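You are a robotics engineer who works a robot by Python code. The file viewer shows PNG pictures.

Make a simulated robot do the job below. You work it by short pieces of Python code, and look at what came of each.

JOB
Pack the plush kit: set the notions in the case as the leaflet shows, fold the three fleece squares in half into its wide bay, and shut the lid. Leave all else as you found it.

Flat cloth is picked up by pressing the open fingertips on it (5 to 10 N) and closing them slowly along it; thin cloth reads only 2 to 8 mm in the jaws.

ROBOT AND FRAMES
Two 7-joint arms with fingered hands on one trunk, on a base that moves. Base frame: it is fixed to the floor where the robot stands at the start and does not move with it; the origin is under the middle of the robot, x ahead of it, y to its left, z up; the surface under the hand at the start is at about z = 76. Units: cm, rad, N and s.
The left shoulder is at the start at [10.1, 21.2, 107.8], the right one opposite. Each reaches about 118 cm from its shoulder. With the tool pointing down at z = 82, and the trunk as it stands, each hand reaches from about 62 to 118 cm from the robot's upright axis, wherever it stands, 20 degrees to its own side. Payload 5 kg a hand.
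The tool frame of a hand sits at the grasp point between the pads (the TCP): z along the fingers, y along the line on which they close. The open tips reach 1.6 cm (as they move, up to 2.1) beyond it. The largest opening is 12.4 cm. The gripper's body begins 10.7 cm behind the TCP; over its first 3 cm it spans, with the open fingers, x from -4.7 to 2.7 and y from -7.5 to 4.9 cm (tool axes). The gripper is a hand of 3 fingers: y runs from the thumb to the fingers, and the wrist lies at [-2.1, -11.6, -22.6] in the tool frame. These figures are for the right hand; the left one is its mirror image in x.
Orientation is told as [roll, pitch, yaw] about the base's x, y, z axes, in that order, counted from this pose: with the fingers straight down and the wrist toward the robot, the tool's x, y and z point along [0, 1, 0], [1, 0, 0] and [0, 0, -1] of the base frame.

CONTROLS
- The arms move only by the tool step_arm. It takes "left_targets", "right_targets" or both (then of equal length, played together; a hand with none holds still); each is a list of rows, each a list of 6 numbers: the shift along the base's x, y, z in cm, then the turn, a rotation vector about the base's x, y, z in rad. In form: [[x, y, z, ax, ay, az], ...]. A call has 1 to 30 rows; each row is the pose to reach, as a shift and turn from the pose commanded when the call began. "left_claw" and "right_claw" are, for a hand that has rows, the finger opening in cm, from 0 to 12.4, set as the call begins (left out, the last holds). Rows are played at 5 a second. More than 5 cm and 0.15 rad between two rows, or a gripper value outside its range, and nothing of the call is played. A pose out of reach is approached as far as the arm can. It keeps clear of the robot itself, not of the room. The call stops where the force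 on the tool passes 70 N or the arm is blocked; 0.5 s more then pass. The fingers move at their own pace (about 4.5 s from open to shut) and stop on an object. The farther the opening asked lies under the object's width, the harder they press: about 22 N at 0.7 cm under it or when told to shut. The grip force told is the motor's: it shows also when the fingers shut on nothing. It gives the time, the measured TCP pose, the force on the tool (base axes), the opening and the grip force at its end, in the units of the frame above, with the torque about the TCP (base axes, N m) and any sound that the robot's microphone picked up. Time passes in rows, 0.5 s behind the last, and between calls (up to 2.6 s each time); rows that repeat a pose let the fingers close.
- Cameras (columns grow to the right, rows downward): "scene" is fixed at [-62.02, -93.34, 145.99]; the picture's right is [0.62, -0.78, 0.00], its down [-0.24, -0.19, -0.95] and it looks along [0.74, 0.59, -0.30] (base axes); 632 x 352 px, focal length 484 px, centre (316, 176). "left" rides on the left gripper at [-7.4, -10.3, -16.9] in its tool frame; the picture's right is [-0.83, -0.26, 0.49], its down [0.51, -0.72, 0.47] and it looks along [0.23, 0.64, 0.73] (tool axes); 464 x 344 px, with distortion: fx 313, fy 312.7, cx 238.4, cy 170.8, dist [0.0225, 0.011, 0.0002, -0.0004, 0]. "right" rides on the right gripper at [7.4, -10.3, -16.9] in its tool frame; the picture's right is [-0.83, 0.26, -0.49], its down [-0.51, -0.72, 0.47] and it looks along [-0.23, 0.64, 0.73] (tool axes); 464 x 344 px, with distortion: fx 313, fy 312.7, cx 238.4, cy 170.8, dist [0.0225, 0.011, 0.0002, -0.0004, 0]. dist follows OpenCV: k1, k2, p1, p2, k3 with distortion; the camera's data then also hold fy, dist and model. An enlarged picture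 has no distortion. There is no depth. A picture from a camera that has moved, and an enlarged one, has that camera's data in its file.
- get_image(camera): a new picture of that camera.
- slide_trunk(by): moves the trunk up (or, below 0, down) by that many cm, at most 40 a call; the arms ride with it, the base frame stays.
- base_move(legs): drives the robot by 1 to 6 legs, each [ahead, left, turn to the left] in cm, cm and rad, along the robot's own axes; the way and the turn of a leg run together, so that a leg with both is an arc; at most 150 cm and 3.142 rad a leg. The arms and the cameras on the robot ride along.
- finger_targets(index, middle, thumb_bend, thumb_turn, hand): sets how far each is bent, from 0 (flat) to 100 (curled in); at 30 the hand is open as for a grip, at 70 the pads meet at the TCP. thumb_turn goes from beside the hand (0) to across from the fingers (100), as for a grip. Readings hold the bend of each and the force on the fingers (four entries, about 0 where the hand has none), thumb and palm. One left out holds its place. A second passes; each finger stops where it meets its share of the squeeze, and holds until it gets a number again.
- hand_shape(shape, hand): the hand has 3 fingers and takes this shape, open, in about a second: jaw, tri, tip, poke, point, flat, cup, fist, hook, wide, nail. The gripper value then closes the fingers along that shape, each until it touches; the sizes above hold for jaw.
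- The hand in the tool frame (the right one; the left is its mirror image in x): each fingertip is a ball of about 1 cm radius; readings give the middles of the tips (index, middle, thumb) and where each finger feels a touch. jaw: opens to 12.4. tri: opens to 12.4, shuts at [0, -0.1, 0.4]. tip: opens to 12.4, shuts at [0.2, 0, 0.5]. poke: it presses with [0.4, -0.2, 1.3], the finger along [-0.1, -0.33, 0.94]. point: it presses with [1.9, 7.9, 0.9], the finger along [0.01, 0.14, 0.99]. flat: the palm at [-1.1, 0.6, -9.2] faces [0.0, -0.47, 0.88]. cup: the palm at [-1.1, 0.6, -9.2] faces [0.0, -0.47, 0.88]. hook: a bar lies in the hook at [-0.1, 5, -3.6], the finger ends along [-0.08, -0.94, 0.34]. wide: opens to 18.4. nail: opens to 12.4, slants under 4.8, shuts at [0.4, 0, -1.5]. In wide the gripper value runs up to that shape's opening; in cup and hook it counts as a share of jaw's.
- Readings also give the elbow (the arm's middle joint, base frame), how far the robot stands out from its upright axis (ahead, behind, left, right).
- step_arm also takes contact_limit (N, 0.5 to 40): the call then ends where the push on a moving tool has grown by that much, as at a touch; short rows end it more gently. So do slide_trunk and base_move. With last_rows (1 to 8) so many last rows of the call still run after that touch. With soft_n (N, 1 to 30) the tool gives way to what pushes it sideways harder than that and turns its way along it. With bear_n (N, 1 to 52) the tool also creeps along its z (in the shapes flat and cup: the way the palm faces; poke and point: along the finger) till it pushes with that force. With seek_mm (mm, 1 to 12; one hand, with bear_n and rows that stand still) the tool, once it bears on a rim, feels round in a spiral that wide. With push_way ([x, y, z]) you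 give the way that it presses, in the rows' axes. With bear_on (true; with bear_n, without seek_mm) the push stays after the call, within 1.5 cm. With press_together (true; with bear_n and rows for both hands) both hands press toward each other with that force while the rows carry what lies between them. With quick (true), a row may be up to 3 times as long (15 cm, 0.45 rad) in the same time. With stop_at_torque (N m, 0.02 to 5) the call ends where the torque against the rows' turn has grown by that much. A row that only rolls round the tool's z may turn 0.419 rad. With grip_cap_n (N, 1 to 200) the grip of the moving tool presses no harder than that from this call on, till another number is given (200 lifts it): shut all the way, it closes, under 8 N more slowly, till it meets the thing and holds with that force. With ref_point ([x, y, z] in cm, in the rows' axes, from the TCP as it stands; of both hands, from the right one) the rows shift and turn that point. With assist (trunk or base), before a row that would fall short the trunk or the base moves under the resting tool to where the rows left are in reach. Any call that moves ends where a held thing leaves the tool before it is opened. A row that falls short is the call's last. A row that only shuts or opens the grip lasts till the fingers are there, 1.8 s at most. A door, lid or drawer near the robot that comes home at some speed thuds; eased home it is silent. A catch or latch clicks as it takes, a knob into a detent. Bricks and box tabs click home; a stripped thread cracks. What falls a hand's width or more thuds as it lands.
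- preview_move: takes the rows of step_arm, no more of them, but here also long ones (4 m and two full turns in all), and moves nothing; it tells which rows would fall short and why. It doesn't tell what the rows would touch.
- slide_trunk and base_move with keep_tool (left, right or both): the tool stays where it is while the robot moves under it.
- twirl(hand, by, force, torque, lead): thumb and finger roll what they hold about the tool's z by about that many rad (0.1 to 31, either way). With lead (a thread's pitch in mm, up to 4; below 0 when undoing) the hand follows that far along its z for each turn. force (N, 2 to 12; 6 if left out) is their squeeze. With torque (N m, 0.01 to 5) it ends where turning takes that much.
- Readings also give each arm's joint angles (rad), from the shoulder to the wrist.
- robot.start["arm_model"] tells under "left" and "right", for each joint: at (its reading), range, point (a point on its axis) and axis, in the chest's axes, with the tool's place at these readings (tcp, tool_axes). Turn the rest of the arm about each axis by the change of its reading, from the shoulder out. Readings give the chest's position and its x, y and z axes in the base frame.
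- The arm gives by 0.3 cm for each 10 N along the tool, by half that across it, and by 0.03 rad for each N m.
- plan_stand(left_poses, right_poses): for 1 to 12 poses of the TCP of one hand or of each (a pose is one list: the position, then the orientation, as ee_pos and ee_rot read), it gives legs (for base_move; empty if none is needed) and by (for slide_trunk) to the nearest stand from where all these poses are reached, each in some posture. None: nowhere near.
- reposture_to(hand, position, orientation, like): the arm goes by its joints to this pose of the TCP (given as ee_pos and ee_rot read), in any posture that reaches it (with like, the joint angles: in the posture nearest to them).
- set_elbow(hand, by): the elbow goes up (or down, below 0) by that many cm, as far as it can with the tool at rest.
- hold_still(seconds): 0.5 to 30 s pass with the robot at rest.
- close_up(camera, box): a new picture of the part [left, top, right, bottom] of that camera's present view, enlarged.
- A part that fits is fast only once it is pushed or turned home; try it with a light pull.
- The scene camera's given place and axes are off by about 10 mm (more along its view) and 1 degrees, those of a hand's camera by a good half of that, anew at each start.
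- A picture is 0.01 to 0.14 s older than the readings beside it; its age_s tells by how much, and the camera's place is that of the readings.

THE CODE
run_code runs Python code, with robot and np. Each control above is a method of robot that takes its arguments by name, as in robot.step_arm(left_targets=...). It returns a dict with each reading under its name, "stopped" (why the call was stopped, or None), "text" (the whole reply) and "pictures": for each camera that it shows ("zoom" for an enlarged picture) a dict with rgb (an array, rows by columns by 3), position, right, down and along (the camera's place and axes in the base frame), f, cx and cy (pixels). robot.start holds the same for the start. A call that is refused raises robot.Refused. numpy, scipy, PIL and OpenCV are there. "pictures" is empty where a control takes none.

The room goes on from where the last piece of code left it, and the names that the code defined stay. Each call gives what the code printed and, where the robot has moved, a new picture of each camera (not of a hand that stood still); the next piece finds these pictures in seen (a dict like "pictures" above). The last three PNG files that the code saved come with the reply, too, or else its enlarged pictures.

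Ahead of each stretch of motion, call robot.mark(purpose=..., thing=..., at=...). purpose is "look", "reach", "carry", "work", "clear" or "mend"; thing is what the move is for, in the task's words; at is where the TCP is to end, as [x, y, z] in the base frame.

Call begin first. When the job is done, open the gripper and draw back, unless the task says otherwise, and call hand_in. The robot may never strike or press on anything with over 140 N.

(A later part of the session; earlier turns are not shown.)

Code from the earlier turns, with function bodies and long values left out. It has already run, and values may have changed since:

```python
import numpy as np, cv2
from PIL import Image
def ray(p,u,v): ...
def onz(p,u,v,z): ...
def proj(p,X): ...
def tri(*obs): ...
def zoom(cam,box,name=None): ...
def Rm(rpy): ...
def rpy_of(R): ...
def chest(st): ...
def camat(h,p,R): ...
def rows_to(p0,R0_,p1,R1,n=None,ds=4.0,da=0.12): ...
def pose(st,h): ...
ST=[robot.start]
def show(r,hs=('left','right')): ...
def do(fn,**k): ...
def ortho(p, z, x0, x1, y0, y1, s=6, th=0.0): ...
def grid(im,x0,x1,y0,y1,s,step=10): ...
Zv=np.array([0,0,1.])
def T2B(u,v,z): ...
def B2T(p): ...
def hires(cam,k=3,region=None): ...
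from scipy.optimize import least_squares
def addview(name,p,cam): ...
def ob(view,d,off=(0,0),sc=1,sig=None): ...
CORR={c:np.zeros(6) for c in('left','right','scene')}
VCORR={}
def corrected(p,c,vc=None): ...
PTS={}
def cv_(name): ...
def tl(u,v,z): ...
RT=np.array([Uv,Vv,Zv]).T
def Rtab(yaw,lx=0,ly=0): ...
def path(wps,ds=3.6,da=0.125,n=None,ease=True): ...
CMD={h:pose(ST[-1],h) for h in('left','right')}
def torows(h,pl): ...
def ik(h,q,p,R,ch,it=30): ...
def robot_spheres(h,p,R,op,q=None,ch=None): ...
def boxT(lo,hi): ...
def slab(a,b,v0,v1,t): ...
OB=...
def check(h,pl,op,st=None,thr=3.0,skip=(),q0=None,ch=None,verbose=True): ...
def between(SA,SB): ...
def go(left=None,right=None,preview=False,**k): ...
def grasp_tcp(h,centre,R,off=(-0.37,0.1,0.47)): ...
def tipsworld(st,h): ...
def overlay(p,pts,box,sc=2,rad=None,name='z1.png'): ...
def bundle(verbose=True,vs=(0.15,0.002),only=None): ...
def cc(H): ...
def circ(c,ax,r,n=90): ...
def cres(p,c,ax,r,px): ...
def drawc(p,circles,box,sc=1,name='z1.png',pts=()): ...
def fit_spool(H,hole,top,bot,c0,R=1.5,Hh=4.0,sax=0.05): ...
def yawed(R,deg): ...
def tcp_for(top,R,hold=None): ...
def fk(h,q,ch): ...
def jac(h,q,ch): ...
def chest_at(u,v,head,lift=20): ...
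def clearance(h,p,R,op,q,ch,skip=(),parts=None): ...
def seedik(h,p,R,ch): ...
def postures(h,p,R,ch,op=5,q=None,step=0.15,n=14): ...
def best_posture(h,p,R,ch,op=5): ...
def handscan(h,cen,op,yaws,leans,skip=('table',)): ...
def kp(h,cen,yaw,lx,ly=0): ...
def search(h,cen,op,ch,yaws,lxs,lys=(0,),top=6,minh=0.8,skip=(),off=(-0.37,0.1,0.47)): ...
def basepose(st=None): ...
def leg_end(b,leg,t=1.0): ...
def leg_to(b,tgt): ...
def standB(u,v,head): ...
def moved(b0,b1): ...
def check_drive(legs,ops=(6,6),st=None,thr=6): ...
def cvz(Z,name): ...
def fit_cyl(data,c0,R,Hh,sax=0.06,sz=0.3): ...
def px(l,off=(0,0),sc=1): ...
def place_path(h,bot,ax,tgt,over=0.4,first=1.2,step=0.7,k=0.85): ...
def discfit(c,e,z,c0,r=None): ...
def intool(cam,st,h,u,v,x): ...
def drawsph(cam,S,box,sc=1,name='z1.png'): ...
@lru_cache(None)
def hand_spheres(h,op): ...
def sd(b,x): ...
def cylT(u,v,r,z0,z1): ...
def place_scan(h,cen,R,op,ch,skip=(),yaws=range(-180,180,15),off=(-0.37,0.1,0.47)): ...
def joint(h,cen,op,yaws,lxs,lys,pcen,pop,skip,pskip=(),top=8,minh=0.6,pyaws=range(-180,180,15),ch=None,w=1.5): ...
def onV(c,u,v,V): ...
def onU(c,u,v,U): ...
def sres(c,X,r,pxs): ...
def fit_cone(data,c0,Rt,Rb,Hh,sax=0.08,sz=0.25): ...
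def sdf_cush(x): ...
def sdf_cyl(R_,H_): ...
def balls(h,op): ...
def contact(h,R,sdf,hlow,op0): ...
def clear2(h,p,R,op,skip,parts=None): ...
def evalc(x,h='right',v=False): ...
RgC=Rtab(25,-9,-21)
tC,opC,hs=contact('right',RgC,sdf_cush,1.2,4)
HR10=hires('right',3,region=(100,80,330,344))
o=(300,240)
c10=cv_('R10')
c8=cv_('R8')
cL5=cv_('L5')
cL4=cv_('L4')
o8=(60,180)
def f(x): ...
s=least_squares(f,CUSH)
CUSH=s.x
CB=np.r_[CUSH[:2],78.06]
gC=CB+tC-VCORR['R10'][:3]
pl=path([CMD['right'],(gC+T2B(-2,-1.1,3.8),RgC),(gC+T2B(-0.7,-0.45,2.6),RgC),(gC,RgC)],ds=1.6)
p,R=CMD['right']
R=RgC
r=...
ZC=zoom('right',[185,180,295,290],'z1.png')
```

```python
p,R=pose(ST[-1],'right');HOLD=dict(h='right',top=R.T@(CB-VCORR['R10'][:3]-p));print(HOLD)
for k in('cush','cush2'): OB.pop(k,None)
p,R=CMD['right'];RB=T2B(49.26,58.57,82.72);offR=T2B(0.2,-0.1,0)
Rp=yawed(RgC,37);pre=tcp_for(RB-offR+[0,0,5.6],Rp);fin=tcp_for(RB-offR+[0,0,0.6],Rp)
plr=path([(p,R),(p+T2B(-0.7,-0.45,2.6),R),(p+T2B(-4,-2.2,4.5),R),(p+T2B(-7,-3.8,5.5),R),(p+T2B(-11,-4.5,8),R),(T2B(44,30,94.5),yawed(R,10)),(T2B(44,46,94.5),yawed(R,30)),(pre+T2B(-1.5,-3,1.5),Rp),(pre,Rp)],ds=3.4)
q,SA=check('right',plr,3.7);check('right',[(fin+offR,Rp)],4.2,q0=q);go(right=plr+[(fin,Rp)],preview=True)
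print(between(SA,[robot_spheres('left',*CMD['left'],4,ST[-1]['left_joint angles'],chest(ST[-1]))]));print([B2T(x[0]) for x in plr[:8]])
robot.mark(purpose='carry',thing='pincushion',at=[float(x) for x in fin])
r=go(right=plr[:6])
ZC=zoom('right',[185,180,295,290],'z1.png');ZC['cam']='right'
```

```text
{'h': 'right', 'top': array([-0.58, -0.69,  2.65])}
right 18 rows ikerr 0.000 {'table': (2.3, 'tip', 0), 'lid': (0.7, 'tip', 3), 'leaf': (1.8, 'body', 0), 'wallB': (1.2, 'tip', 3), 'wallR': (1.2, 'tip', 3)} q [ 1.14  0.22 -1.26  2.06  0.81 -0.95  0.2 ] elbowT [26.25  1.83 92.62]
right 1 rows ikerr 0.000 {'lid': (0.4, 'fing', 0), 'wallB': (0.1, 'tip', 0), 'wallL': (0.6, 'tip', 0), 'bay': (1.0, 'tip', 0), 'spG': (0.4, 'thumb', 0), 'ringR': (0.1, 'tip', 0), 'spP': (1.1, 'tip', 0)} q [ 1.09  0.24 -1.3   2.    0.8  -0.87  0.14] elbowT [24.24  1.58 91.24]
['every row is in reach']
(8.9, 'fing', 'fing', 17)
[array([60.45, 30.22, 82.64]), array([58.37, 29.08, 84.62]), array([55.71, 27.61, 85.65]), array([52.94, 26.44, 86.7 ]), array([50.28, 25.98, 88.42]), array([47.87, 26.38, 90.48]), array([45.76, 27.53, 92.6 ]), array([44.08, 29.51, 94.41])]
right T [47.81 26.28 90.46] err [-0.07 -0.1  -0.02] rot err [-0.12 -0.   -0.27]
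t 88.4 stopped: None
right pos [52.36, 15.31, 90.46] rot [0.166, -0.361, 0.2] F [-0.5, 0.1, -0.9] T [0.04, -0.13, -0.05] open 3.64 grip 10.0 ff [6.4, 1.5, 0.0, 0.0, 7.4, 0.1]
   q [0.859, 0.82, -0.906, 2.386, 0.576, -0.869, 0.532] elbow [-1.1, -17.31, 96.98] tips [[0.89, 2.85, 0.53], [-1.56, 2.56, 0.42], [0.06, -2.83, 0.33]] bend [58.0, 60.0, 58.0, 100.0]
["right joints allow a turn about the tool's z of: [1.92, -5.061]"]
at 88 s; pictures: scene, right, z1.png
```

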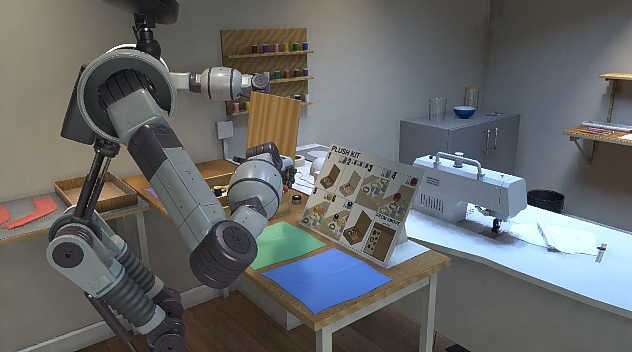

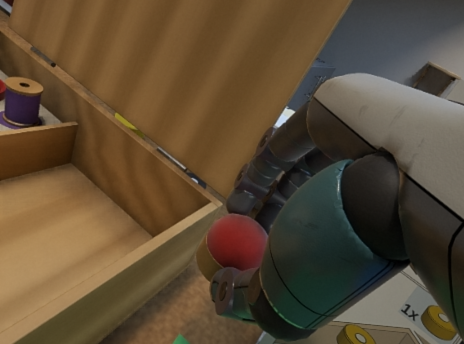

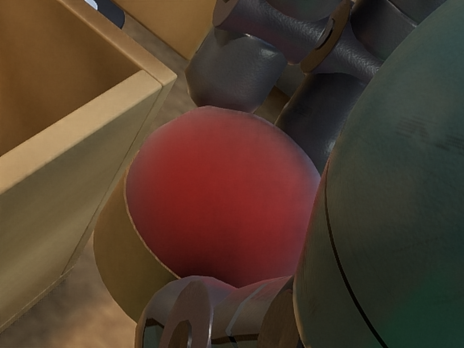

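```python
check('right',plr[6:],3.7)
r=go(right=plr[6:])
HR11=hires('right',4,region=(110,180,290,344));Image.fromarray(HR11['rgb'][720:,440:1160]).save('z1.png')
ZL=zoom('left',[285,50,395,170],'z2.png')
```

```text
right 12 rows ikerr 0.000 {'lid': (1.6, 'fing', 11)} q [ 1.14  0.22 -1.26  2.06  0.81 -0.95  0.2 ] elbowT [26.33  1.8  92.58]
right T [48.86 58.34 91.07] err [ 0.07 -0.13 -0.03] rot err [-0.35 -0.16  0.11]
t 91.3 stopped: None
right pos [60.33, 46.38, 91.07] rot [0.162, -0.358, 0.808] F [-0.6, 0.0, -0.8] T [0.08, -0.11, -0.08] open 3.68 grip 10.3 ff [6.6, 1.4, 0.0, 0.0, 7.3, 0.0]
   q [1.136, 0.215, -1.257, 2.061, 0.813, -0.958, 0.19] elbow [25.99, -3.8, 92.51] tips [[0.89, 2.85, 0.53], [-1.56, 2.56, 0.42], [0.15, -2.84, 0.33]] bend [58.0, 60.0, 58.0, 100.0]
["right joints allow a turn about the tool's z of: [1.92, -3.491]"]
at 91 s; pictures: scene, right, z1.png, z2.png
```

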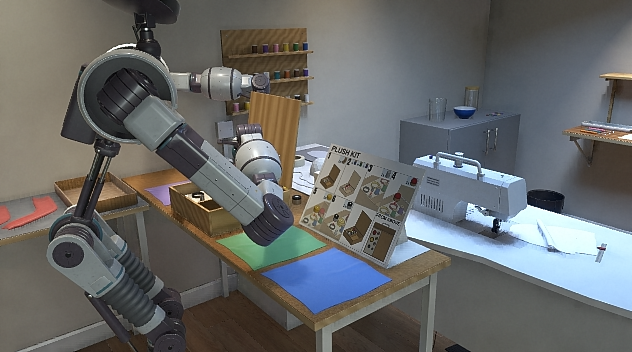

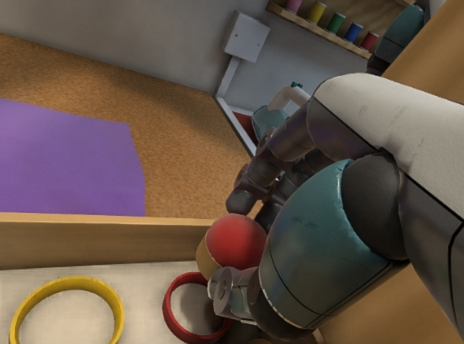

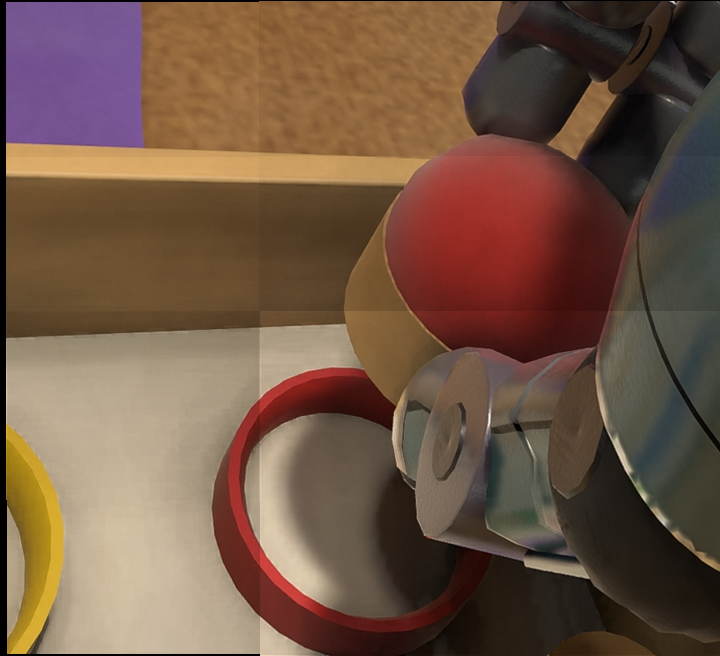

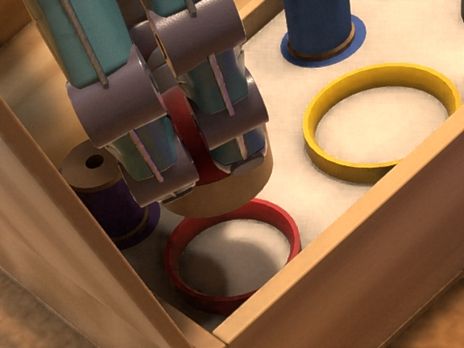

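```python
o=(440,720);c=cc(HR11)
def f(x): return np.r_[cres(c,np.r_[x[:2],82.72],Zv,x[2],px([(335,413),(290,419),(262,440)],o)),cres(c,np.r_[x[:2],x[4]],Zv,x[3],px([(340,368),(290,380),(245,415),(228,470)],o)),cres(c,np.r_[x[:2],x[4]],Zv,x[2],px([(262,545),(310,595),(370,618),(430,605),(240,480)],o)),cres(c,np.r_[x[:2],82.72],Zv,x[3],px([(213,520),(235,595),(290,645)],o))]
s=least_squares(f,np.r_[RB[:2],2.45,2.8,83.62]);print('ring told',B2T(np.r_[s.x[:2],0]),s.x[2:],np.round(s.fun,2))
off=np.r_[RB[:2]-s.x[:2],0];print('off',off@RT);cR=corrected(HR11,CORR['right'],np.r_[off,0,0,0]);zl=cvz(ZL,'L10')
p,R=pose(ST[-1],'right');b0=p+R@HOLD['top']+off;print('pred',B2T(b0))
def f(x,useL=True):
    ax=np.array([x[3],x[4],1.]);ax/=np.linalg.norm(ax);b=x[:3]
    r=[sres(cR,b+1.84*ax,2.2,px([(430,160),(490,135),(550,148),(600,182)],o)),cres(cR,b+1.63*ax,ax,2.1,px([(400,193),(387,240),(398,285),(425,322),(450,348)],o)),cres(cR,b,ax,2.1,px([(345,305),(352,345),(375,382),(395,402)],o))]
    if useL: r.append(cres(zl,b,ax,2.1,px([(172,210),(200,217),(235,210),(260,192),(272,165)])))
    return np.r_[np.concatenate(r)/0.04,(b[2]-b0[2])/0.25,x[3]/0.1,x[4]/0.1]
for uL in(False,True):
    s=least_squares(f,np.r_[b0,0,0],args=(uL,));bot=s.x[:3];ax=np.r_[s.x[3:],1];ax/=np.linalg.norm(ax);print(B2T(bot),ax@RT,np.round(s.fun,1))
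im1=drawc(zl,[(bot,ax,2.1),(RB+[0,0,0.9],Zv,2.8)],(120,60,330,330),2,name=None)
im2=drawc(cR,[(bot,ax,2.1),(bot+1.63*ax,ax,2.1),(RB+[0,0,0.9],Zv,2.8)],(620,836,1120,1376),1,name=None)
Image.fromarray(np.hstack([im1,im2])).save('z1.png')
```

```text
ring told [49.04 58.65  0.  ] [ 2.41  2.73 83.76] [ 0.01  0.   -0.08  0.04 -0.01  0.02 -0.01  0.01  0.    0.02 -0.03  0.07 -0.06  0.02 -0.01]
off [ 0.22 -0.08  0.  ]
pred [49.36 58.44 88.29]
[49.27 58.96 88.15] [ 0.09 -0.04  0.99] [-0.5  0.7 -1.1 -0.1  1.4 -0.3  0.2 -0.7  0.2 -1.2  0.3  0.3  0.2 -0.6  0.8 -0.6]
[49.17 58.7  88.35] [ 0.08 -0.01  1.  ] [-0.2  0.5 -1.8 -1.5  2.3 -0.4 -0.  -0.8  0.4 -0.4  0.2 -0.2 -0.6  1.1 -0.7 -0.2  0.1 -0.8  0.3  0.7 -0.2]
at 91 s; pictures: z1.png
```

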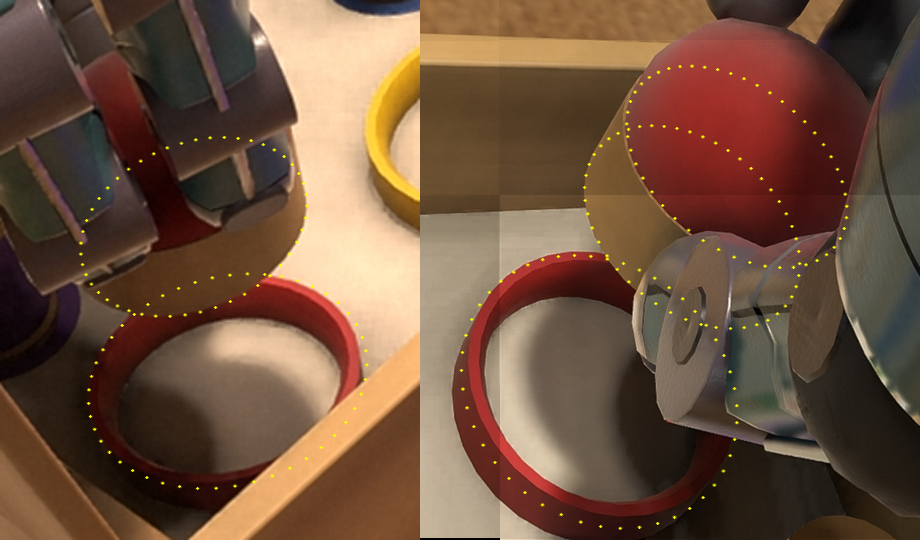

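```python
pl=place_path('right',bot,ax,T2B(49.24,58.55,82.72),k=0.75,over=0.15,step=0.6)
check('right',[(a+off,b) for a,b in pl],3.7)
z0=CMD['right'][0][2]
r=go(right=pl,contact_limit=3);print('went down',z0-CMD['right'][0][2],'of',bot[2]-82.72)
ZL2=zoom('left',[285,70,395,170],'z1.png');ZC=zoom('right',[170,190,290,310],'z2.png')
```

```text
right 9 rows ikerr 0.000 {'lid': (0.7, 'fing', 8), 'wallB': (0.0, 'tip', 8), 'wallL': (0.5, 'tip', 8), 'spG': (0.2, 'thumb', 8), 'spP': (1.0, 'thumb', 8), 'ringR': (-0.6, 'tip', 8), 'bay': (0.2, 'tip', 8)} q [ 1.07  0.25 -1.31  2.01  0.74 -0.84  0.11] elbowT [23.22  1.46 90.59]
right T [48.67 58.22 86.02] err [-0.04 -0.11  0.73] rot err [-0.2   0.2   0.04]
t 94.3 stopped: stopped in row 9 (right hand): the force on the tool changed by as much as was asked; the commanded pose now lies on the row's line, as far along as the tool got
right pos [60.12, 46.31, 86.02] rot [0.115, -0.382, 0.824] F [-0.7, -0.2, 0.2] T [0.02, -0.05, -0.04] open 3.7 grip 10.0 ff [6.3, 1.4, 0.1, 0.0, 7.9, 0.1]
   q [1.08, 0.248, -1.306, 2.025, 0.744, -0.855, 0.127] elbow [23.32, -3.8, 90.88] tips [[0.89, 2.85, 0.53], [-1.56, 2.56, 0.42], [-0.05, -2.78, 0.19]] bend [58.0, 60.0, 58.0, 100.0]
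["right joints allow a turn about the tool's z of: [2.094, -3.84]", "stopped in row 9 (right hand): the force on the tool changed by as much as was asked; the commanded pose now lies on the row's line, as far along as the tool got"]
went down 5.079930253090112 of 5.6336649933454765
at 94 s; pictures: scene, right, z1.png, z2.png
```

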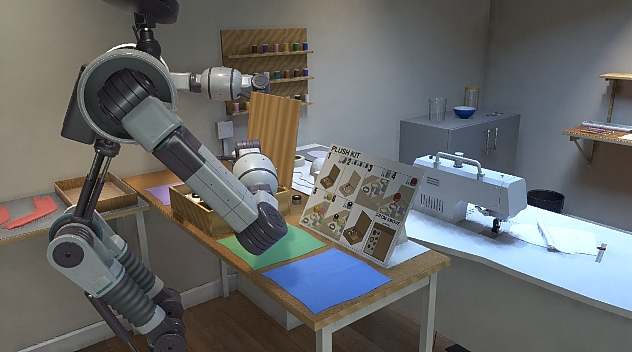

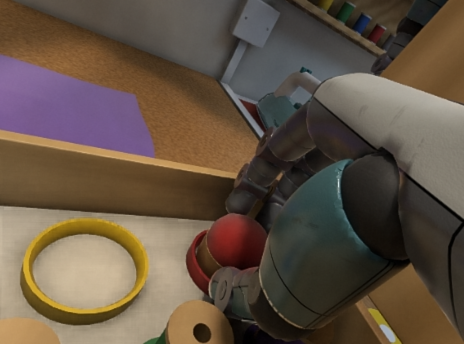

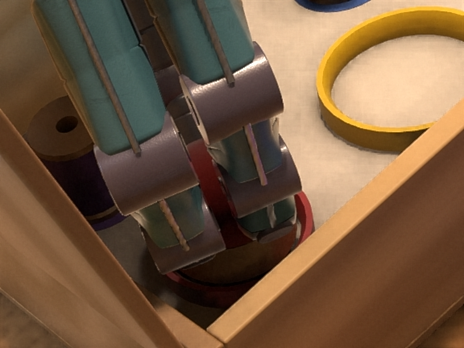

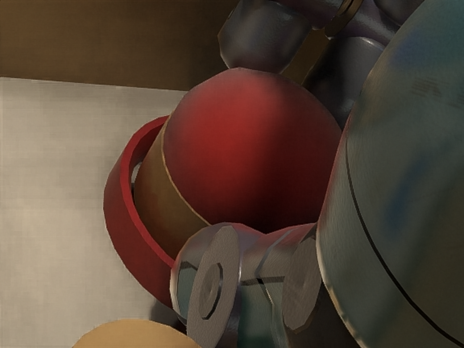

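```python
robot.mark(purpose='clear',thing='pincushion',at=[float(x) for x in CMD['right'][0]+[0,0,6]])
r=go(right=[CMD['right']],right_claw=4.7)
ZC=zoom('right',[170,190,290,310],'z2.png')
OB.update(cush=cylT(49.26,58.57,2.2,82,85.6),cush2=cylT(49.26,58.57,1.3,82,86.75),ringY=cylT(40.53,58.68,3.08,82,83.72))
TB=T2B(66.35,52.55,78.06);YB=T2B(40.53,58.68,82.72);sdf_t=sdf_cyl(2.5,2.15)
def evalt(x,h='left',v=False,hl=1.4):
    yaw,lx,ly,dy,zr=x;R=Rtab(yaw,lx,ly);t,op,hs=contact(h,R,sdf_t,hl,4.6)
    c1=clear2(h,TB+t,R,op+1.3,('tape','table'))
    Rp=yawed(R,dy);tp=yawed(np.eye(3),dy)@t;pp=YB+tp+[0,0,zr]
    c2=clear2(h,pp,Rp,op+0.7,('bay','ringY'))
    if v: print(np.round(x,1),'place yaw',yaw+dy,'op %.1f'%op,hs,c1,c2,[ (b and b[:2]) for b in(best_posture(h,TB+t,R,chest(ST[-1])),best_posture(h,pp,Rp,chest(ST[-1])))])
    return min(c1[0],c2[0]*2)
res=[]
for py in range(-225,60,15):
    best=max([(evalt((yaw,lx,ly,py-yaw,0.45)),(yaw,lx,ly,py-yaw,0.45)) for yaw in(-150,-130,-110,-90) for lx in(-10,0,10) for ly in(-6,0,6)])
    evalt(best[1],v=True)
```

```text
right T [48.68 58.24 86.  ] err [ 0.01  0.01 -0.02] rot err [ 0.1  -0.06 -0.  ]
t 95.8 stopped: None
right pos [60.13, 46.32, 86.0] rot [0.115, -0.384, 0.824] F [-0.5, 0.0, -0.3] T [0.05, -0.09, -0.05] open 4.72 grip 0.1 ff [0.1, 0.0, 0.0, 0.1, 0.0, 0.0]
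   q [1.08, 0.248, -1.306, 2.025, 0.744, -0.852, 0.127] elbow [23.21, -3.79, 90.92] tips [[0.92, 3.28, 0.52], [-1.59, 3.18, 0.45], [0.02, -3.45, 0.31]] bend [55.0, 56.0, 54.0, 100.0]
["right joints allow a turn about the tool's z of: [2.094, -3.84]"]
[ -90.    10.    -6.  -135.     0.4] place yaw -225 op 4.6 [2.03 1.61 1.4 ] (2.1, 'lid', 'cam') (-0.6, 'wallL', 'tip') [((6.0, 'lid', 'fore'), 0.76), None]
[ -90.    10.    -6.  -120.     0.4] place yaw -210 op 4.6 [2.03 1.61 1.4 ] (2.1, 'lid', 'cam') (0.2, 'wallL', 'tip') [((6.0, 'lid', 'fore'), 0.76), None]
[-110.    10.     0.   -85.     0.4] place yaw -195 op 4.6 [1.82 1.4  1.87] (2.8, 'rail', 'tip') (1.1, 'wallL', 'tip') [((5.1, 'lid', 'fore'), 0.8), ((2.6, 'lid', 'fore'), 0.14)]
[-110.    10.     6.   -70.     0.4] place yaw -180 op 4.6 [1.82 1.4  2.54] (3.1, 'rail', 'tip') (1.6, 'ringK', 'tip') [((3.5, 'lid', 'fore'), 0.81), None]
[-130.   -10.     6.   -35.     0.4] place yaw -165 op 4.6 [1.4  1.82 2.42] (2.2, 'rail', 'tip') (1.0, 'spB', 'tip') [((1.8, 'lid', 'fore'), 0.67), None]
[-110.   -10.    -6.   -40.     0.4] place yaw -150 op 4.6 [1.74 2.15 1.4 ] (2.9, 'rail', 'tip') (-0.0, 'wallL', 'thumb') [((5.0, 'lid', 'fore'), 0.69), ((8.3, 'lid', 'fore'), 0.21)]
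[-90.    0.   -6.  -45.    0.4] place yaw -135 op 4.6 [1.89 1.89 1.4 ] (-0.4, 'lid', 'cam') (-0.7, 'spB', 'tip') [((4.8, 'lid', 'fore'), 0.66), ((8.2, 'lid', 'fore'), 0.21)]
[-90.   10.    6.  -30.    0.4] place yaw -120 op 4.6 [1.82 1.4  2.54] (2.0, 'lid', 'cam') (-0.6, 'spB', 'fing') [((3.3, 'lid', 'fore'), 0.73), ((7.4, 'lid', 'fore'), 0.15)]
[-90.   10.    6.  -15.    0.4] place yaw -105 op 4.6 [1.82 1.4  2.54] (2.0, 'lid', 'cam') (-0.9, 'spB', 'tip') [((3.3, 'lid', 'fore'), 0.73), ((8.1, 'wall', 'elbow'), 0.12)]
[-90.    0.    6.    0.    0.4] place yaw -90 op 4.7 [1.4  1.4  2.29] (-1.1, 'lid', 'cam') (-0.8, 'wallL', 'tip') [((0.9, 'lid', 'fore'), 0.16), None]
[-90.    0.    6.   15.    0.4] place yaw -75 op 4.7 [1.4  1.4  2.29] (-1.1, 'lid', 'cam') (-0.9, 'spG', 'tip') [((0.9, 'lid', 'fore'), 0.16), None]
[-90.   10.    6.   30.    0.4] place yaw -60 op 4.6 [1.82 1.4  2.54] (2.0, 'lid', 'cam') (-0.6, 'spG', 'tip') [((3.3, 'lid', 'fore'), 0.73), None]
[-90.   10.   -6.   45.    0.4] place yaw -45 op 4.6 [2.03 1.61 1.4 ] (2.1, 'lid', 'cam') (-0.4, 'spG', 'tip') [((6.0, 'lid', 'fore'), 0.76), None]
[-90.   10.   -6.   60.    0.4] place yaw -30 op 4.6 [2.03 1.61 1.4 ] (2.1, 'lid', 'cam') (0.2, 'spG', 'tip') [((6.0, 'lid', 'fore'), 0.76), None]
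[-110.     0.    -6.    95.     0.4] place yaw -15 op 4.6 [1.89 1.89 1.4 ] (2.8, 'rail', 'tip') (0.9, 'cush', 'tip') [((5.5, 'lid', 'fore'), 0.75), None]
[-110.    10.    -6.   110.     0.4] place yaw 0 op 4.6 [2.03 1.61 1.4 ] (2.6, 'rail', 'tip') (1.2, 'cush', 'tip') [((6.6, 'lid', 'fore'), 0.56), None]
[-110.     0.    -6.   125.     0.4] place yaw 15 op 4.6 [1.89 1.89 1.4 ] (2.8, 'rail', 'tip') (0.8, 'wallL', 'fing') [((5.5, 'lid', 'fore'), 0.75), None]
[-110.   -10.    -6.   140.     0.4] place yaw 30 op 4.6 [1.74 2.15 1.4 ] (2.9, 'rail', 'tip') (0.1, 'spB', 'tip') [((5.0, 'lid', 'fore'), 0.69), None]
[-110.   -10.     0.   155.     0.4] place yaw 45 op 4.6 [1.4  1.82 1.74] (1.3, 'lid', 'cam') (-0.8, 'wallL', 'tip') [((3.1, 'lid', 'fore'), 0.64), None]
at 96 s; pictures: scene, right, z2.png
```

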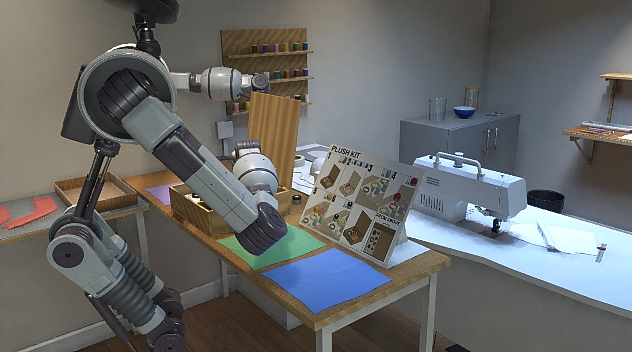

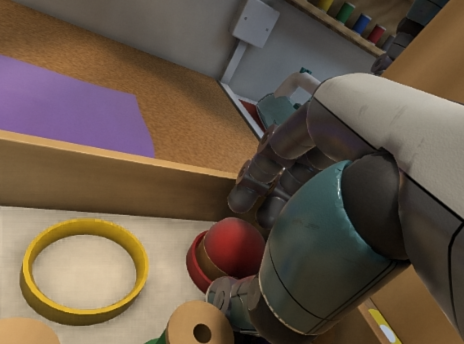

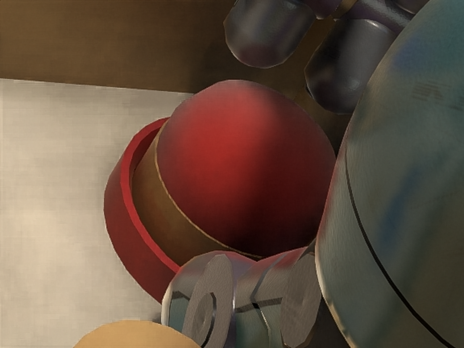

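```python
print(ST[-1]['time'],ST[-1]['right_ee_pos'],ST[-1]['left_ee_pos'])
ch=chest(ST[-1]);res=[]
for lx in(-12,-8,-4,0,4,8):
  for ly in(-5,0,3):
    R=Rtab(-110,lx,ly);t,op,hs=contact('left',R,sdf_t,1.4,4.6)
    for py in(-190,-180,-170,-165,-160,-155,-5,-15):
        Rp=yawed(R,py+110);pp=YB+yawed(np.eye(3),py+110)@t+[0,0,0.45]
        c2=clear2('left',pp,Rp,op+0.7,('bay','ringY'))
        if c2[0]<0.3: continue
        b=best_posture('left',pp,Rp,ch)
        if b: res.append((min(c2[0],b[0][0]/3),lx,ly,py,np.round(hs,1),c2,b[0],b[1],b[2]))
res.sort(key=lambda r:-r[0])
for r_ in res[:14]: print(*r_)
```

```text
95.8 [60.13, 46.32, 86.0] [79.11, 52.14, 96.89]
1.4 -12 0 -170 [1.4 1.9 1.8] (1.4, 'wallL', 'thumb') (6.4, 'lid', 'fore') 0.18 [ 0.14  1.03  0.02  2.33  1.68 -1.77 -1.92]
1.4 -12 3 -170 [1.4 1.9 2.1] (1.4, 'wallL', 'tip') (7.6, 'lid', 'fore') 0.15 [ 0.11  1.01  0.05  2.37  1.63 -1.77 -1.91]
1.4 -8 0 -170 [1.4 1.7 1.7] (1.4, 'cush', 'tip') (5.5, 'lid', 'fore') 0.16 [ 0.21  1.   -0.04  2.33  1.65 -1.85 -1.84]
1.4 -8 3 -180 [1.4 1.7 2.1] (1.4, 'cush', 'tip') (5.5, 'lid', 'fore') 0.15 [ 0.29  1.09 -0.17  2.36  1.63 -1.81 -1.95]
1.4 -8 3 -170 [1.4 1.7 2.1] (1.4, 'spB', 'tip') (6.6, 'lid', 'fore') 0.15 [ 0.18  1.05 -0.04  2.37  1.62 -1.78 -1.83]
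1.3 -12 3 -180 [1.4 1.9 2.1] (1.3, 'wallL', 'fing') (6.2, 'lid', 'fore') 0.16 [ 0.2   1.03 -0.04  2.36  1.63 -1.85 -2.01]
1.3 -4 3 -180 [1.4 1.6 2. ] (1.3, 'cush', 'tip') (5.1, 'lid', 'fore') 0.16 [ 0.38  1.11 -0.28  2.36  1.62 -1.83 -1.87]
1.3 -4 3 -170 [1.4 1.6 2. ] (1.3, 'spB', 'tip') (4.8, 'lid', 'fore') 0.15 [-1.01  1.73  0.87  2.36  1.82 -1.19 -1.85]
1.3 0 3 -180 [1.4 1.4 1.9] (1.3, 'cush', 'tip') (4.8, 'lid', 'fore') 0.14 [ 0.47  1.1  -0.37  2.35  1.6  -1.87 -1.8 ]
1.3 4 3 -180 [1.6 1.4 2.1] (1.3, 'cush', 'tip') (4.1, 'lid', 'fore') 0.13 [ 0.58  1.12 -0.51  2.35  1.6  -1.88 -1.73]
1.2333333333333334 8 3 -190 [1.7 1.4 2.2] (1.4, 'wallL', 'tip') (3.7, 'lid', 'fore') 0.11 [ 0.86  1.15 -0.85  2.36  1.59 -1.89 -1.77]
1.2 -4 0 -170 [1.4 1.6 1.7] (1.3, 'cush', 'tip') (3.6, 'lid', 'fore') 0.17 [-0.98  1.75  0.84  2.33  1.89 -1.2  -1.9 ]
1.2 0 0 -170 [1.4 1.4 1.6] (1.2, 'cush', 'tip') (3.9, 'lid', 'fore') 0.13 [ 0.36  1.04 -0.22  2.32  1.64 -1.88 -1.71]
1.2 0 3 -170 [1.4 1.4 1.9] (1.2, 'spB', 'tip') (4.0, 'lid', 'fore') 0.16 [-0.99  1.79  0.86  2.35  1.82 -1.21 -1.78]
at 96 s; pictures: none, as the robot has not moved
```

```python
for yw in(-120,-130,-140,-150): evalt((yw,-7,0,-170-yw,0.45),v=True,hl=1.45)
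RgY=Rtab(-130,-7,0);tY,opY,hs=contact('left',RgY,sdf_t,1.45,4.6);gY=TB+tY-T2B(-0.1,0,0)
p,R=CMD['right']
plr=path([(p,R),(p+T2B(0,-0.1,3),R),(p+T2B(-1,-1.5,6.5),R),(T2B(44,44,96),Rtab(62,-7,-12)),(T2B(42,27,99),Rtab(62,-8))],ds=3.8)
pll=path([CMD['left'],(gY+T2B(0.5,5,9),Rtab(-127,-5)),(gY-RgY[:,2]*5.5,RgY)],n=len(plr))
_,SA=check('right',plr,4.7);_,SB=check('left',pll+[(gY,RgY)],6,thr=4);print(between(SA,SB));go(left=pll,right=plr,preview=True)
```

```text
[-120.    -7.     0.   -50.     0.4] place yaw -170 op 4.6 [1.45 1.74 1.75] (2.4, 'rail', 'tip') (1.4, 'cush', 'tip') [((3.5, 'lid', 'fore'), 0.71), ((5.3, 'lid', 'fore'), 0.12)]
[-130.    -7.     0.   -40.     0.4] place yaw -170 op 4.6 [1.45 1.74 1.75] (1.8, 'rail', 'tip') (1.4, 'cush', 'tip') [((4.0, 'lid', 'fore'), 0.76), ((5.3, 'lid', 'fore'), 0.12)]
[-140.    -7.     0.   -30.     0.4] place yaw -170 op 4.6 [1.45 1.74 1.75] (1.3, 'rail', 'tip') (1.4, 'cush', 'tip') [((4.2, 'lid', 'fore'), 0.8), ((5.3, 'lid', 'fore'), 0.12)]
[-150.    -7.     0.   -20.     0.4] place yaw -170 op 4.6 [1.45 1.74 1.75] (0.9, 'rail', 'tip') (1.4, 'cush', 'tip') [((4.0, 'lid', 'fore'), 0.68), ((5.3, 'lid', 'fore'), 0.12)]
right 12 rows ikerr 0.000 {'lid': (1.3, 'fing', 0), 'wallB': (1.4, 'tip', 0), 'wallL': (1.5, 'tip', 0), 'bay': (2.8, 'tip', 0), 'spG': (0.6, 'tip', 0), 'ringR': (2.1, 'tip', 0), 'spP': (1.6, 'tip', 0), 'cush': (0.8, 'tip', 0), 'cush2': (1.4, 'tip', 0)} q [ 1.37  0.76 -1.06  2.32  1.43 -1.26 -0.  ] elbowT [ 16.65 -20.11 107.76]
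left 13 rows ikerr 0.000 {'lid': (3.0, 'fore', 11), 'table': (0.5, 'tip', 12), 'tape': (0.5, 'tip', 12), 'rail': (1.7, 'tip', 12)} q [ 0.97  1.11 -0.8   1.75  1.8  -1.3  -1.58] elbowT [ 42.    93.05 108.73]
(8.4, 'fing', 'fing', 1)
['every row is in reach']
at 96 s; pictures: scene
```

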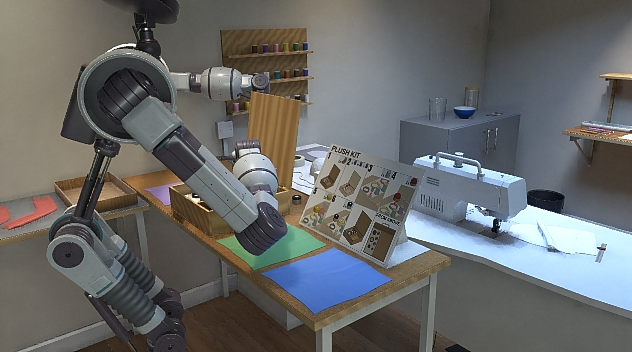

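```python
RgY=Rtab(-125,-7,0);tY,opY,hs=contact('left',RgY,sdf_t,1.45,4.6);gY=TB+tY-T2B(-0.1,0,0)
pll=path([CMD['left'],(gY+T2B(0.8,5,9),Rtab(-123,-5)),(gY-RgY[:,2]*5.5,RgY)],n=len(plr))
check('left',pll+[(gY,RgY)],6.2,thr=4)
robot.mark(purpose='reach',thing='yellow tape',at=[float(x) for x in gY])
r=go(left=pll,right=plr,left_claw=6.2)
HL11=hires('left',3,region=(170,150,340,344));Image.fromarray(HL11['rgb'][450:,510:1020]).save('z1.png')
HR12=hires('right',4,region=(20,20,260,140));Image.fromarray(HR12['rgb'][80:560,80:1040]).save('z2.png')
```

```text
left 13 rows ikerr 0.000 {'lid': (2.9, 'fore', 11), 'table': (0.5, 'tip', 12), 'tape': (0.6, 'tip', 12), 'rail': (1.9, 'tip', 12)} q [ 0.96  1.13 -0.8   1.77  1.79 -1.23 -1.51] elbowT [ 41.45  93.79 109.25]
left T [65.51 53.14 85.48] err [-0.04 -0.01 -0.09] rot err [-0.2   0.22  0.51]
right T [42.08 26.98 98.99] err [ 0.08 -0.02 -0.01] rot err [ 0.1  -0.42 -0.11]
t 99.1 stopped: None
left pos [75.46, 37.7, 85.48] rot [0.121, -0.005, -2.391] F [-0.2, 0.1, 0.0] T [-0.02, -0.04, 0.02] open 5.96 grip 0.1 ff [0.1, 0.0, 0.1, 0.1, 0.0, 0.1]
   q [0.988, 1.182, -0.761, 1.845, 1.836, -1.26, -1.442] elbow [60.88, 84.01, 111.7] tips [[-0.81, 3.96, 0.5], [1.57, 4.11, 0.43], [0.12, -4.09, 0.33]] bend [50.0, 50.0, 53.0, 100.0]
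right pos [46.92, 17.23, 98.99] rot [0.134, -0.005, 0.862] F [-0.3, 0.0, -0.2] T [0.02, -0.06, -0.03] open 4.76 grip 0.2 ff [0.0, 0.1, 0.0, 0.1, 0.0, 0.0]
   q [1.36, 0.763, -1.045, 2.323, 1.422, -1.26, -0.003] elbow [11.8, -23.11, 107.41] tips [[0.92, 3.28, 0.52], [-1.56, 3.32, 0.34], [0.02, -3.45, 0.31]] bend [55.0, 55.0, 54.0, 100.0]
["left joints allow a turn about the tool's z of: [2.269, -2.967]", "right joints allow a turn about the tool's z of: [0.873, -3.316]"]
at 99 s; pictures: scene, right, left, z1.png, z2.png
```

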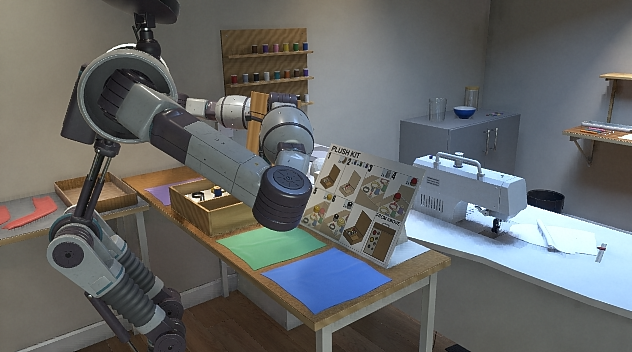

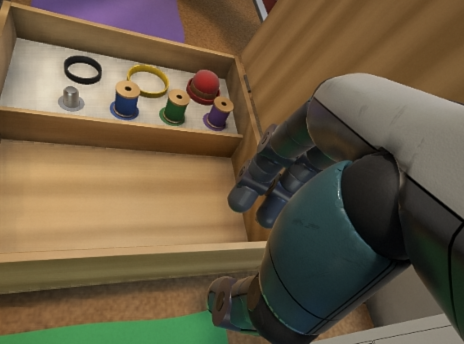

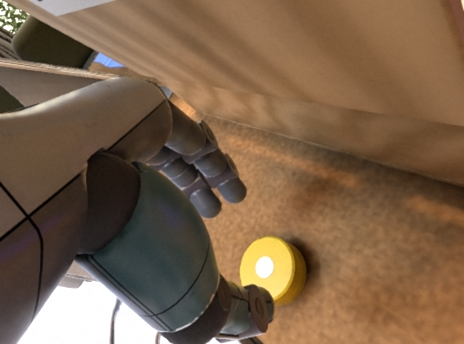

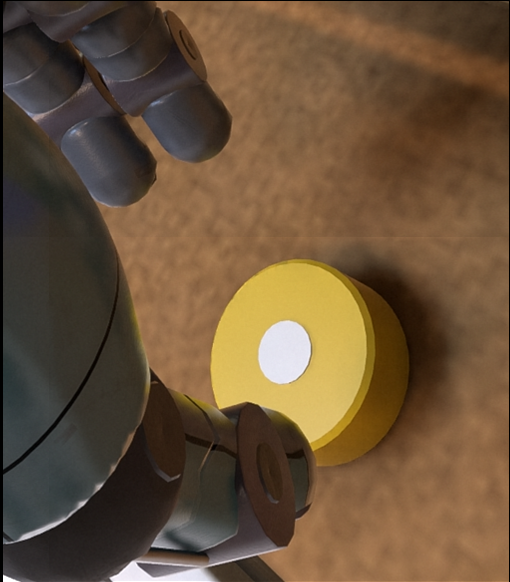

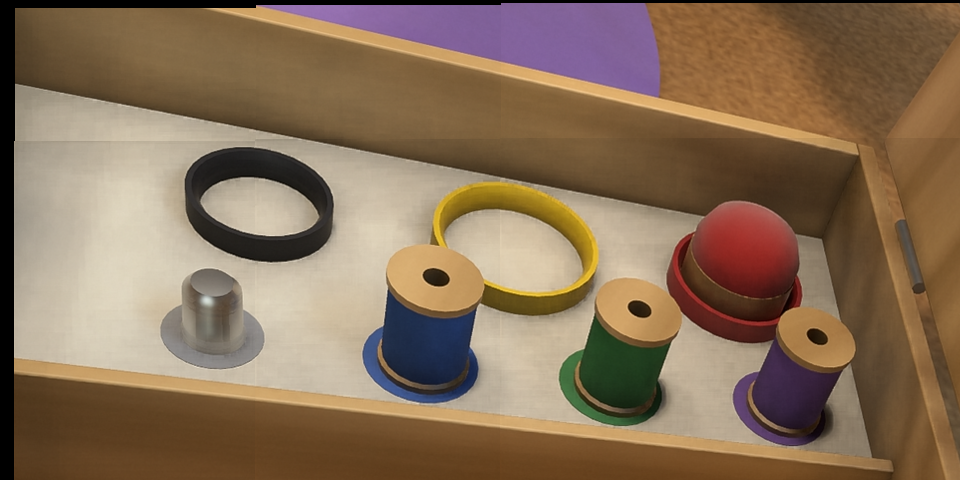

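```python
o=(510,450);c=cc(HL11)
tt,_=fit_cyl([(c,'t',px([(211,360),(235,292),(300,260),(350,285),(375,350),(355,415),(318,447)],o)),(c,'b',px([(385,300),(409,360),(392,425),(335,465)],o))],PTS['tape']-[0,0,0.2],2.5,2.0,sax=0.002,sz=0.1)
print('label',B2T(onz(c,510+285,450+352,80.3)))
addview('R12',HR12,'right');ob('R12',dict(topB=(435.5,277),topG=(639.5,309),blk=(259.5,193),yel=(516,239),dT=(212,333)),off=(80,80));bundle(False);print(VCORR['R12'][:3]@RT)
TBt=np.r_[(tt[:2]+onz(c,510+285,450+352,80.3)[:2])/2,78.08]
gY=TBt+tY;pl=path([CMD['left'],(gY,RgY)],ds=2)
r=go(left=pl,contact_limit=5)
if r['stopped'] is None: r=go(left=[CMD['left']]*2,left_claw=3.6,grip_cap_n=12)
ZY=zoom('left',[180,180,300,300],'z1.png');ZY['cam']='left'
```

```text
top [66.47 52.6  80.18] bottom [66.47 52.6  78.18] axis [0. 0. 1.] res [-0.5  0.9 -0.5 -1.1  1.2  0.6 -0.7  0.2 -0.2 -0.5  0.1 -0.2  0.   0.1]
label [66.45 52.59 80.3 ]
[ 0.09 -0.04 -0.04]
left T [66.04 52.82 80.05] err [-0.07  0.01 -0.08] rot err [-0.13  0.31  0.51]
t 101.7 stopped: None
left pos [75.91, 37.27, 80.05] rot [0.119, -0.005, -2.391] F [-0.1, -0.1, 0.2] T [0.03, -0.04, 0.0] open 5.96 grip 0.1 ff [0.1, 0.0, 0.0, 0.1, 0.0, 0.0]
   q [0.946, 1.126, -0.782, 1.772, 1.792, -1.229, -1.499] elbow [60.6, 82.7, 109.1] tips [[-0.81, 3.96, 0.5], [1.57, 4.11, 0.43], [0.12, -4.09, 0.33]] bend [50.0, 50.0, 53.0, 100.0]
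["left joints allow a turn about the tool's z of: [2.094, -3.142]"]
left T [66.05 52.82 80.09] err [-0.06  0.01 -0.04] rot err [-0.16  0.27  0.51]
t 103.2 stopped: None
left pos [75.92, 37.27, 80.09] rot [0.12, -0.005, -2.391] F [-0.3, -0.2, 0.1] T [0.02, -0.04, 0.0] open 4.08 grip 11.7 ff [6.2, 3.9, 0.0, 0.0, 10.1, 0.0]
   q [0.946, 1.127, -0.782, 1.773, 1.792, -1.229, -1.499] elbow [60.6, 82.7, 109.1] tips [[-0.86, 2.86, 0.44], [1.64, 3.03, 0.48], [0.0, -3.07, 0.34]] bend [58.0, 57.0, 57.0, 100.0]
["left joints allow a turn about the tool's z of: [2.094, -3.142]"]
at 103 s; pictures: scene, left, z1.png
```

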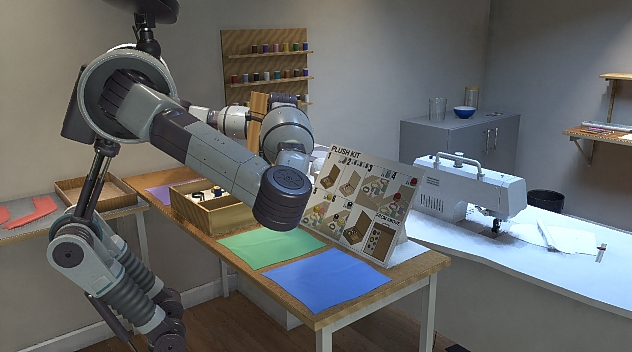

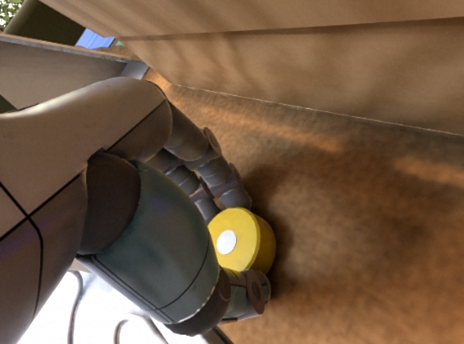

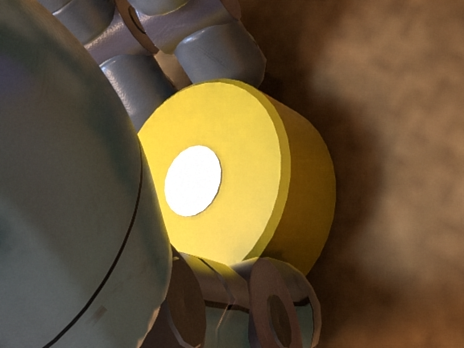

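```python
c=cc(ZY);top=onz(c,193,180.5,80.3);p,R=pose(ST[-1],'left');HOLD=dict(h='left',top=R.T@(top-[0,0,2.22]-p));print(B2T(top),HOLD)
OB.pop('tape',None)
p,R=CMD['left'];offL=T2B(-0.15,0.05,0)
Rp=yawed(RgY,-44);pre=tcp_for(YB-offL+[0,0,5.3],Rp);fin=tcp_for(YB-offL+[0,0,0.3],Rp)
pll=path([(p,R),(p+T2B(0,1.5,4.5),R),(T2B(65.5,66,88),R),(T2B(58,76,91),yawed(R,-5)),(T2B(45,74,93),yawed(R,-25)),(pre+T2B(-0.5,5,2.5),yawed(R,-41)),(pre,Rp)],ds=4.2)
q,SB=check('left',pll,4.1,thr=4);check('left',[(fin+offL,Rp)],5,q0=q);go(left=pll+[(fin,Rp)],preview=True)
print(between(SB,[robot_spheres('right',*CMD['right'],4.7,ST[-1]['right_joint angles'],chest(ST[-1]))]))
```

```text
[66.36 52.32 80.3 ] {'h': 'left', 'top': array([0.29, 0.22, 2.06])}
left 16 rows ikerr 0.000 {'table': (2.9, 'tip', 0), 'lid': (2.5, 'wrist', 15), 'rail': (3.5, 'tip', 0), 'wallL': (2.9, 'tip', 14), 'spB': (3.2, 'tip', 15)} q [ 0.65  1.45 -0.59  2.37  1.9  -1.43 -1.86] elbowT [ 34.6  101.92 120.85]
left 1 rows ikerr 0.000 {'lid': (1.7, 'wrist', 0), 'wallL': (1.4, 'tip', 0), 'bay': (0.7, 'tip', 0), 'spB': (1.4, 'tip', 0), 'ringR': (1.7, 'tip', 0), 'ringY': (-0.2, 'tip', 0), 'ringK': (1.6, 'tip', 0), 'cush': (1.3, 'tip', 0), 'cush2': (1.8, 'tip', 0)} q [ 0.6   1.4  -0.64  2.32  1.8  -1.4  -1.89] elbowT [ 34.47 101.45 118.07]
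['every row is in reach']
(22.5, 'body', 'fing', 15)
at 103 s; pictures: scene
```

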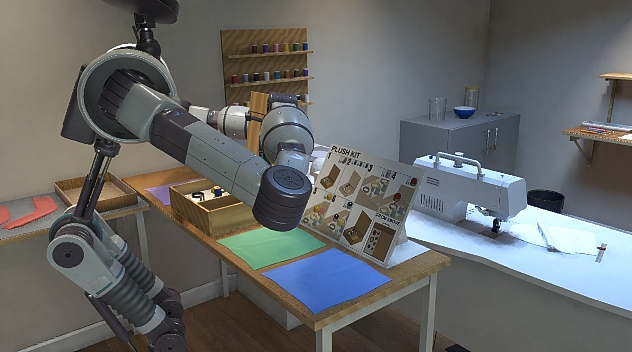

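```python
Rp=yawed(RgY,-40);pre=tcp_for(YB-offL+[0,0,5.3],Rp);fin=tcp_for(YB-offL+[0,0,0.3],Rp)
pll=path([(p,R),(p+T2B(0,1.5,4.5),R),(T2B(65.5,66,88),R),(T2B(58,76,91),yawed(R,-5)),(T2B(45,74,93),yawed(R,-23)),(pre+T2B(-0.5,5,2.5),yawed(R,-37)),(pre,Rp)],ds=4.2)
q,SB=check('left',pll,4.1,thr=4);check('left',[(fin+offL,Rp)],5,q0=q)
robot.mark(purpose='carry',thing='yellow tape',at=[float(x) for x in fin])
r=go(left=pll)
HL12=hires('left',4,region=(190,180,370,344));Image.fromarray(HL12['rgb'][720:,760:1480]).save('z1.png')
ZR=zoom('right',[105,10,205,110],'z2.png')
ZS=zoom('scene',[190,85,310,185],'z3.png')
```

```text
left 16 rows ikerr 0.000 {'table': (2.9, 'tip', 0), 'lid': (2.8, 'fing', 4), 'rail': (3.5, 'tip', 0), 'wallL': (2.8, 'tip', 14), 'spB': (3.1, 'tip', 15)} q [ 0.63  1.49 -0.59  2.38  1.91 -1.36 -1.83] elbowT [ 34.26 102.31 122.44]
left 1 rows ikerr 0.000 {'lid': (2.0, 'wrist', 0), 'wallL': (1.1, 'tip', 0), 'bay': (0.7, 'tip', 0), 'spB': (1.1, 'tip', 0), 'ringR': (1.8, 'tip', 0), 'ringY': (-0.2, 'tip', 0), 'ringK': (1.6, 'tip', 0), 'cush': (1.5, 'tip', 0), 'cush2': (2.1, 'tip', 0)} q [ 0.59  1.43 -0.64  2.33  1.81 -1.34 -1.86] elbowT [ 34.23 101.86 119.45]
left T [40.69 59.23 90.03] err [-0.06  0.02  0.  ] rot err [0.01 0.42 0.68]
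t 106.9 stopped: None
left pos [52.55, 49.02, 90.03] rot [0.12, -0.007, -3.086] F [0.0, 0.1, -0.2] T [-0.01, -0.02, 0.02] open 4.08 grip 12.0 ff [6.7, 4.7, 0.0, 0.1, 10.6, 0.1]
   q [0.731, 1.501, -0.705, 2.37, 1.922, -1.344, -1.831] elbow [55.72, 92.4, 123.19] tips [[-0.76, 2.93, 0.42], [1.5, 3.0, 0.42], [0.0, -3.07, 0.34]] bend [58.0, 57.0, 57.0, 100.0]
["left joints allow a turn about the tool's z of: [1.047, -1.222]"]
at 107 s; pictures: scene, left, z1.png, z2.png, z3.png
```

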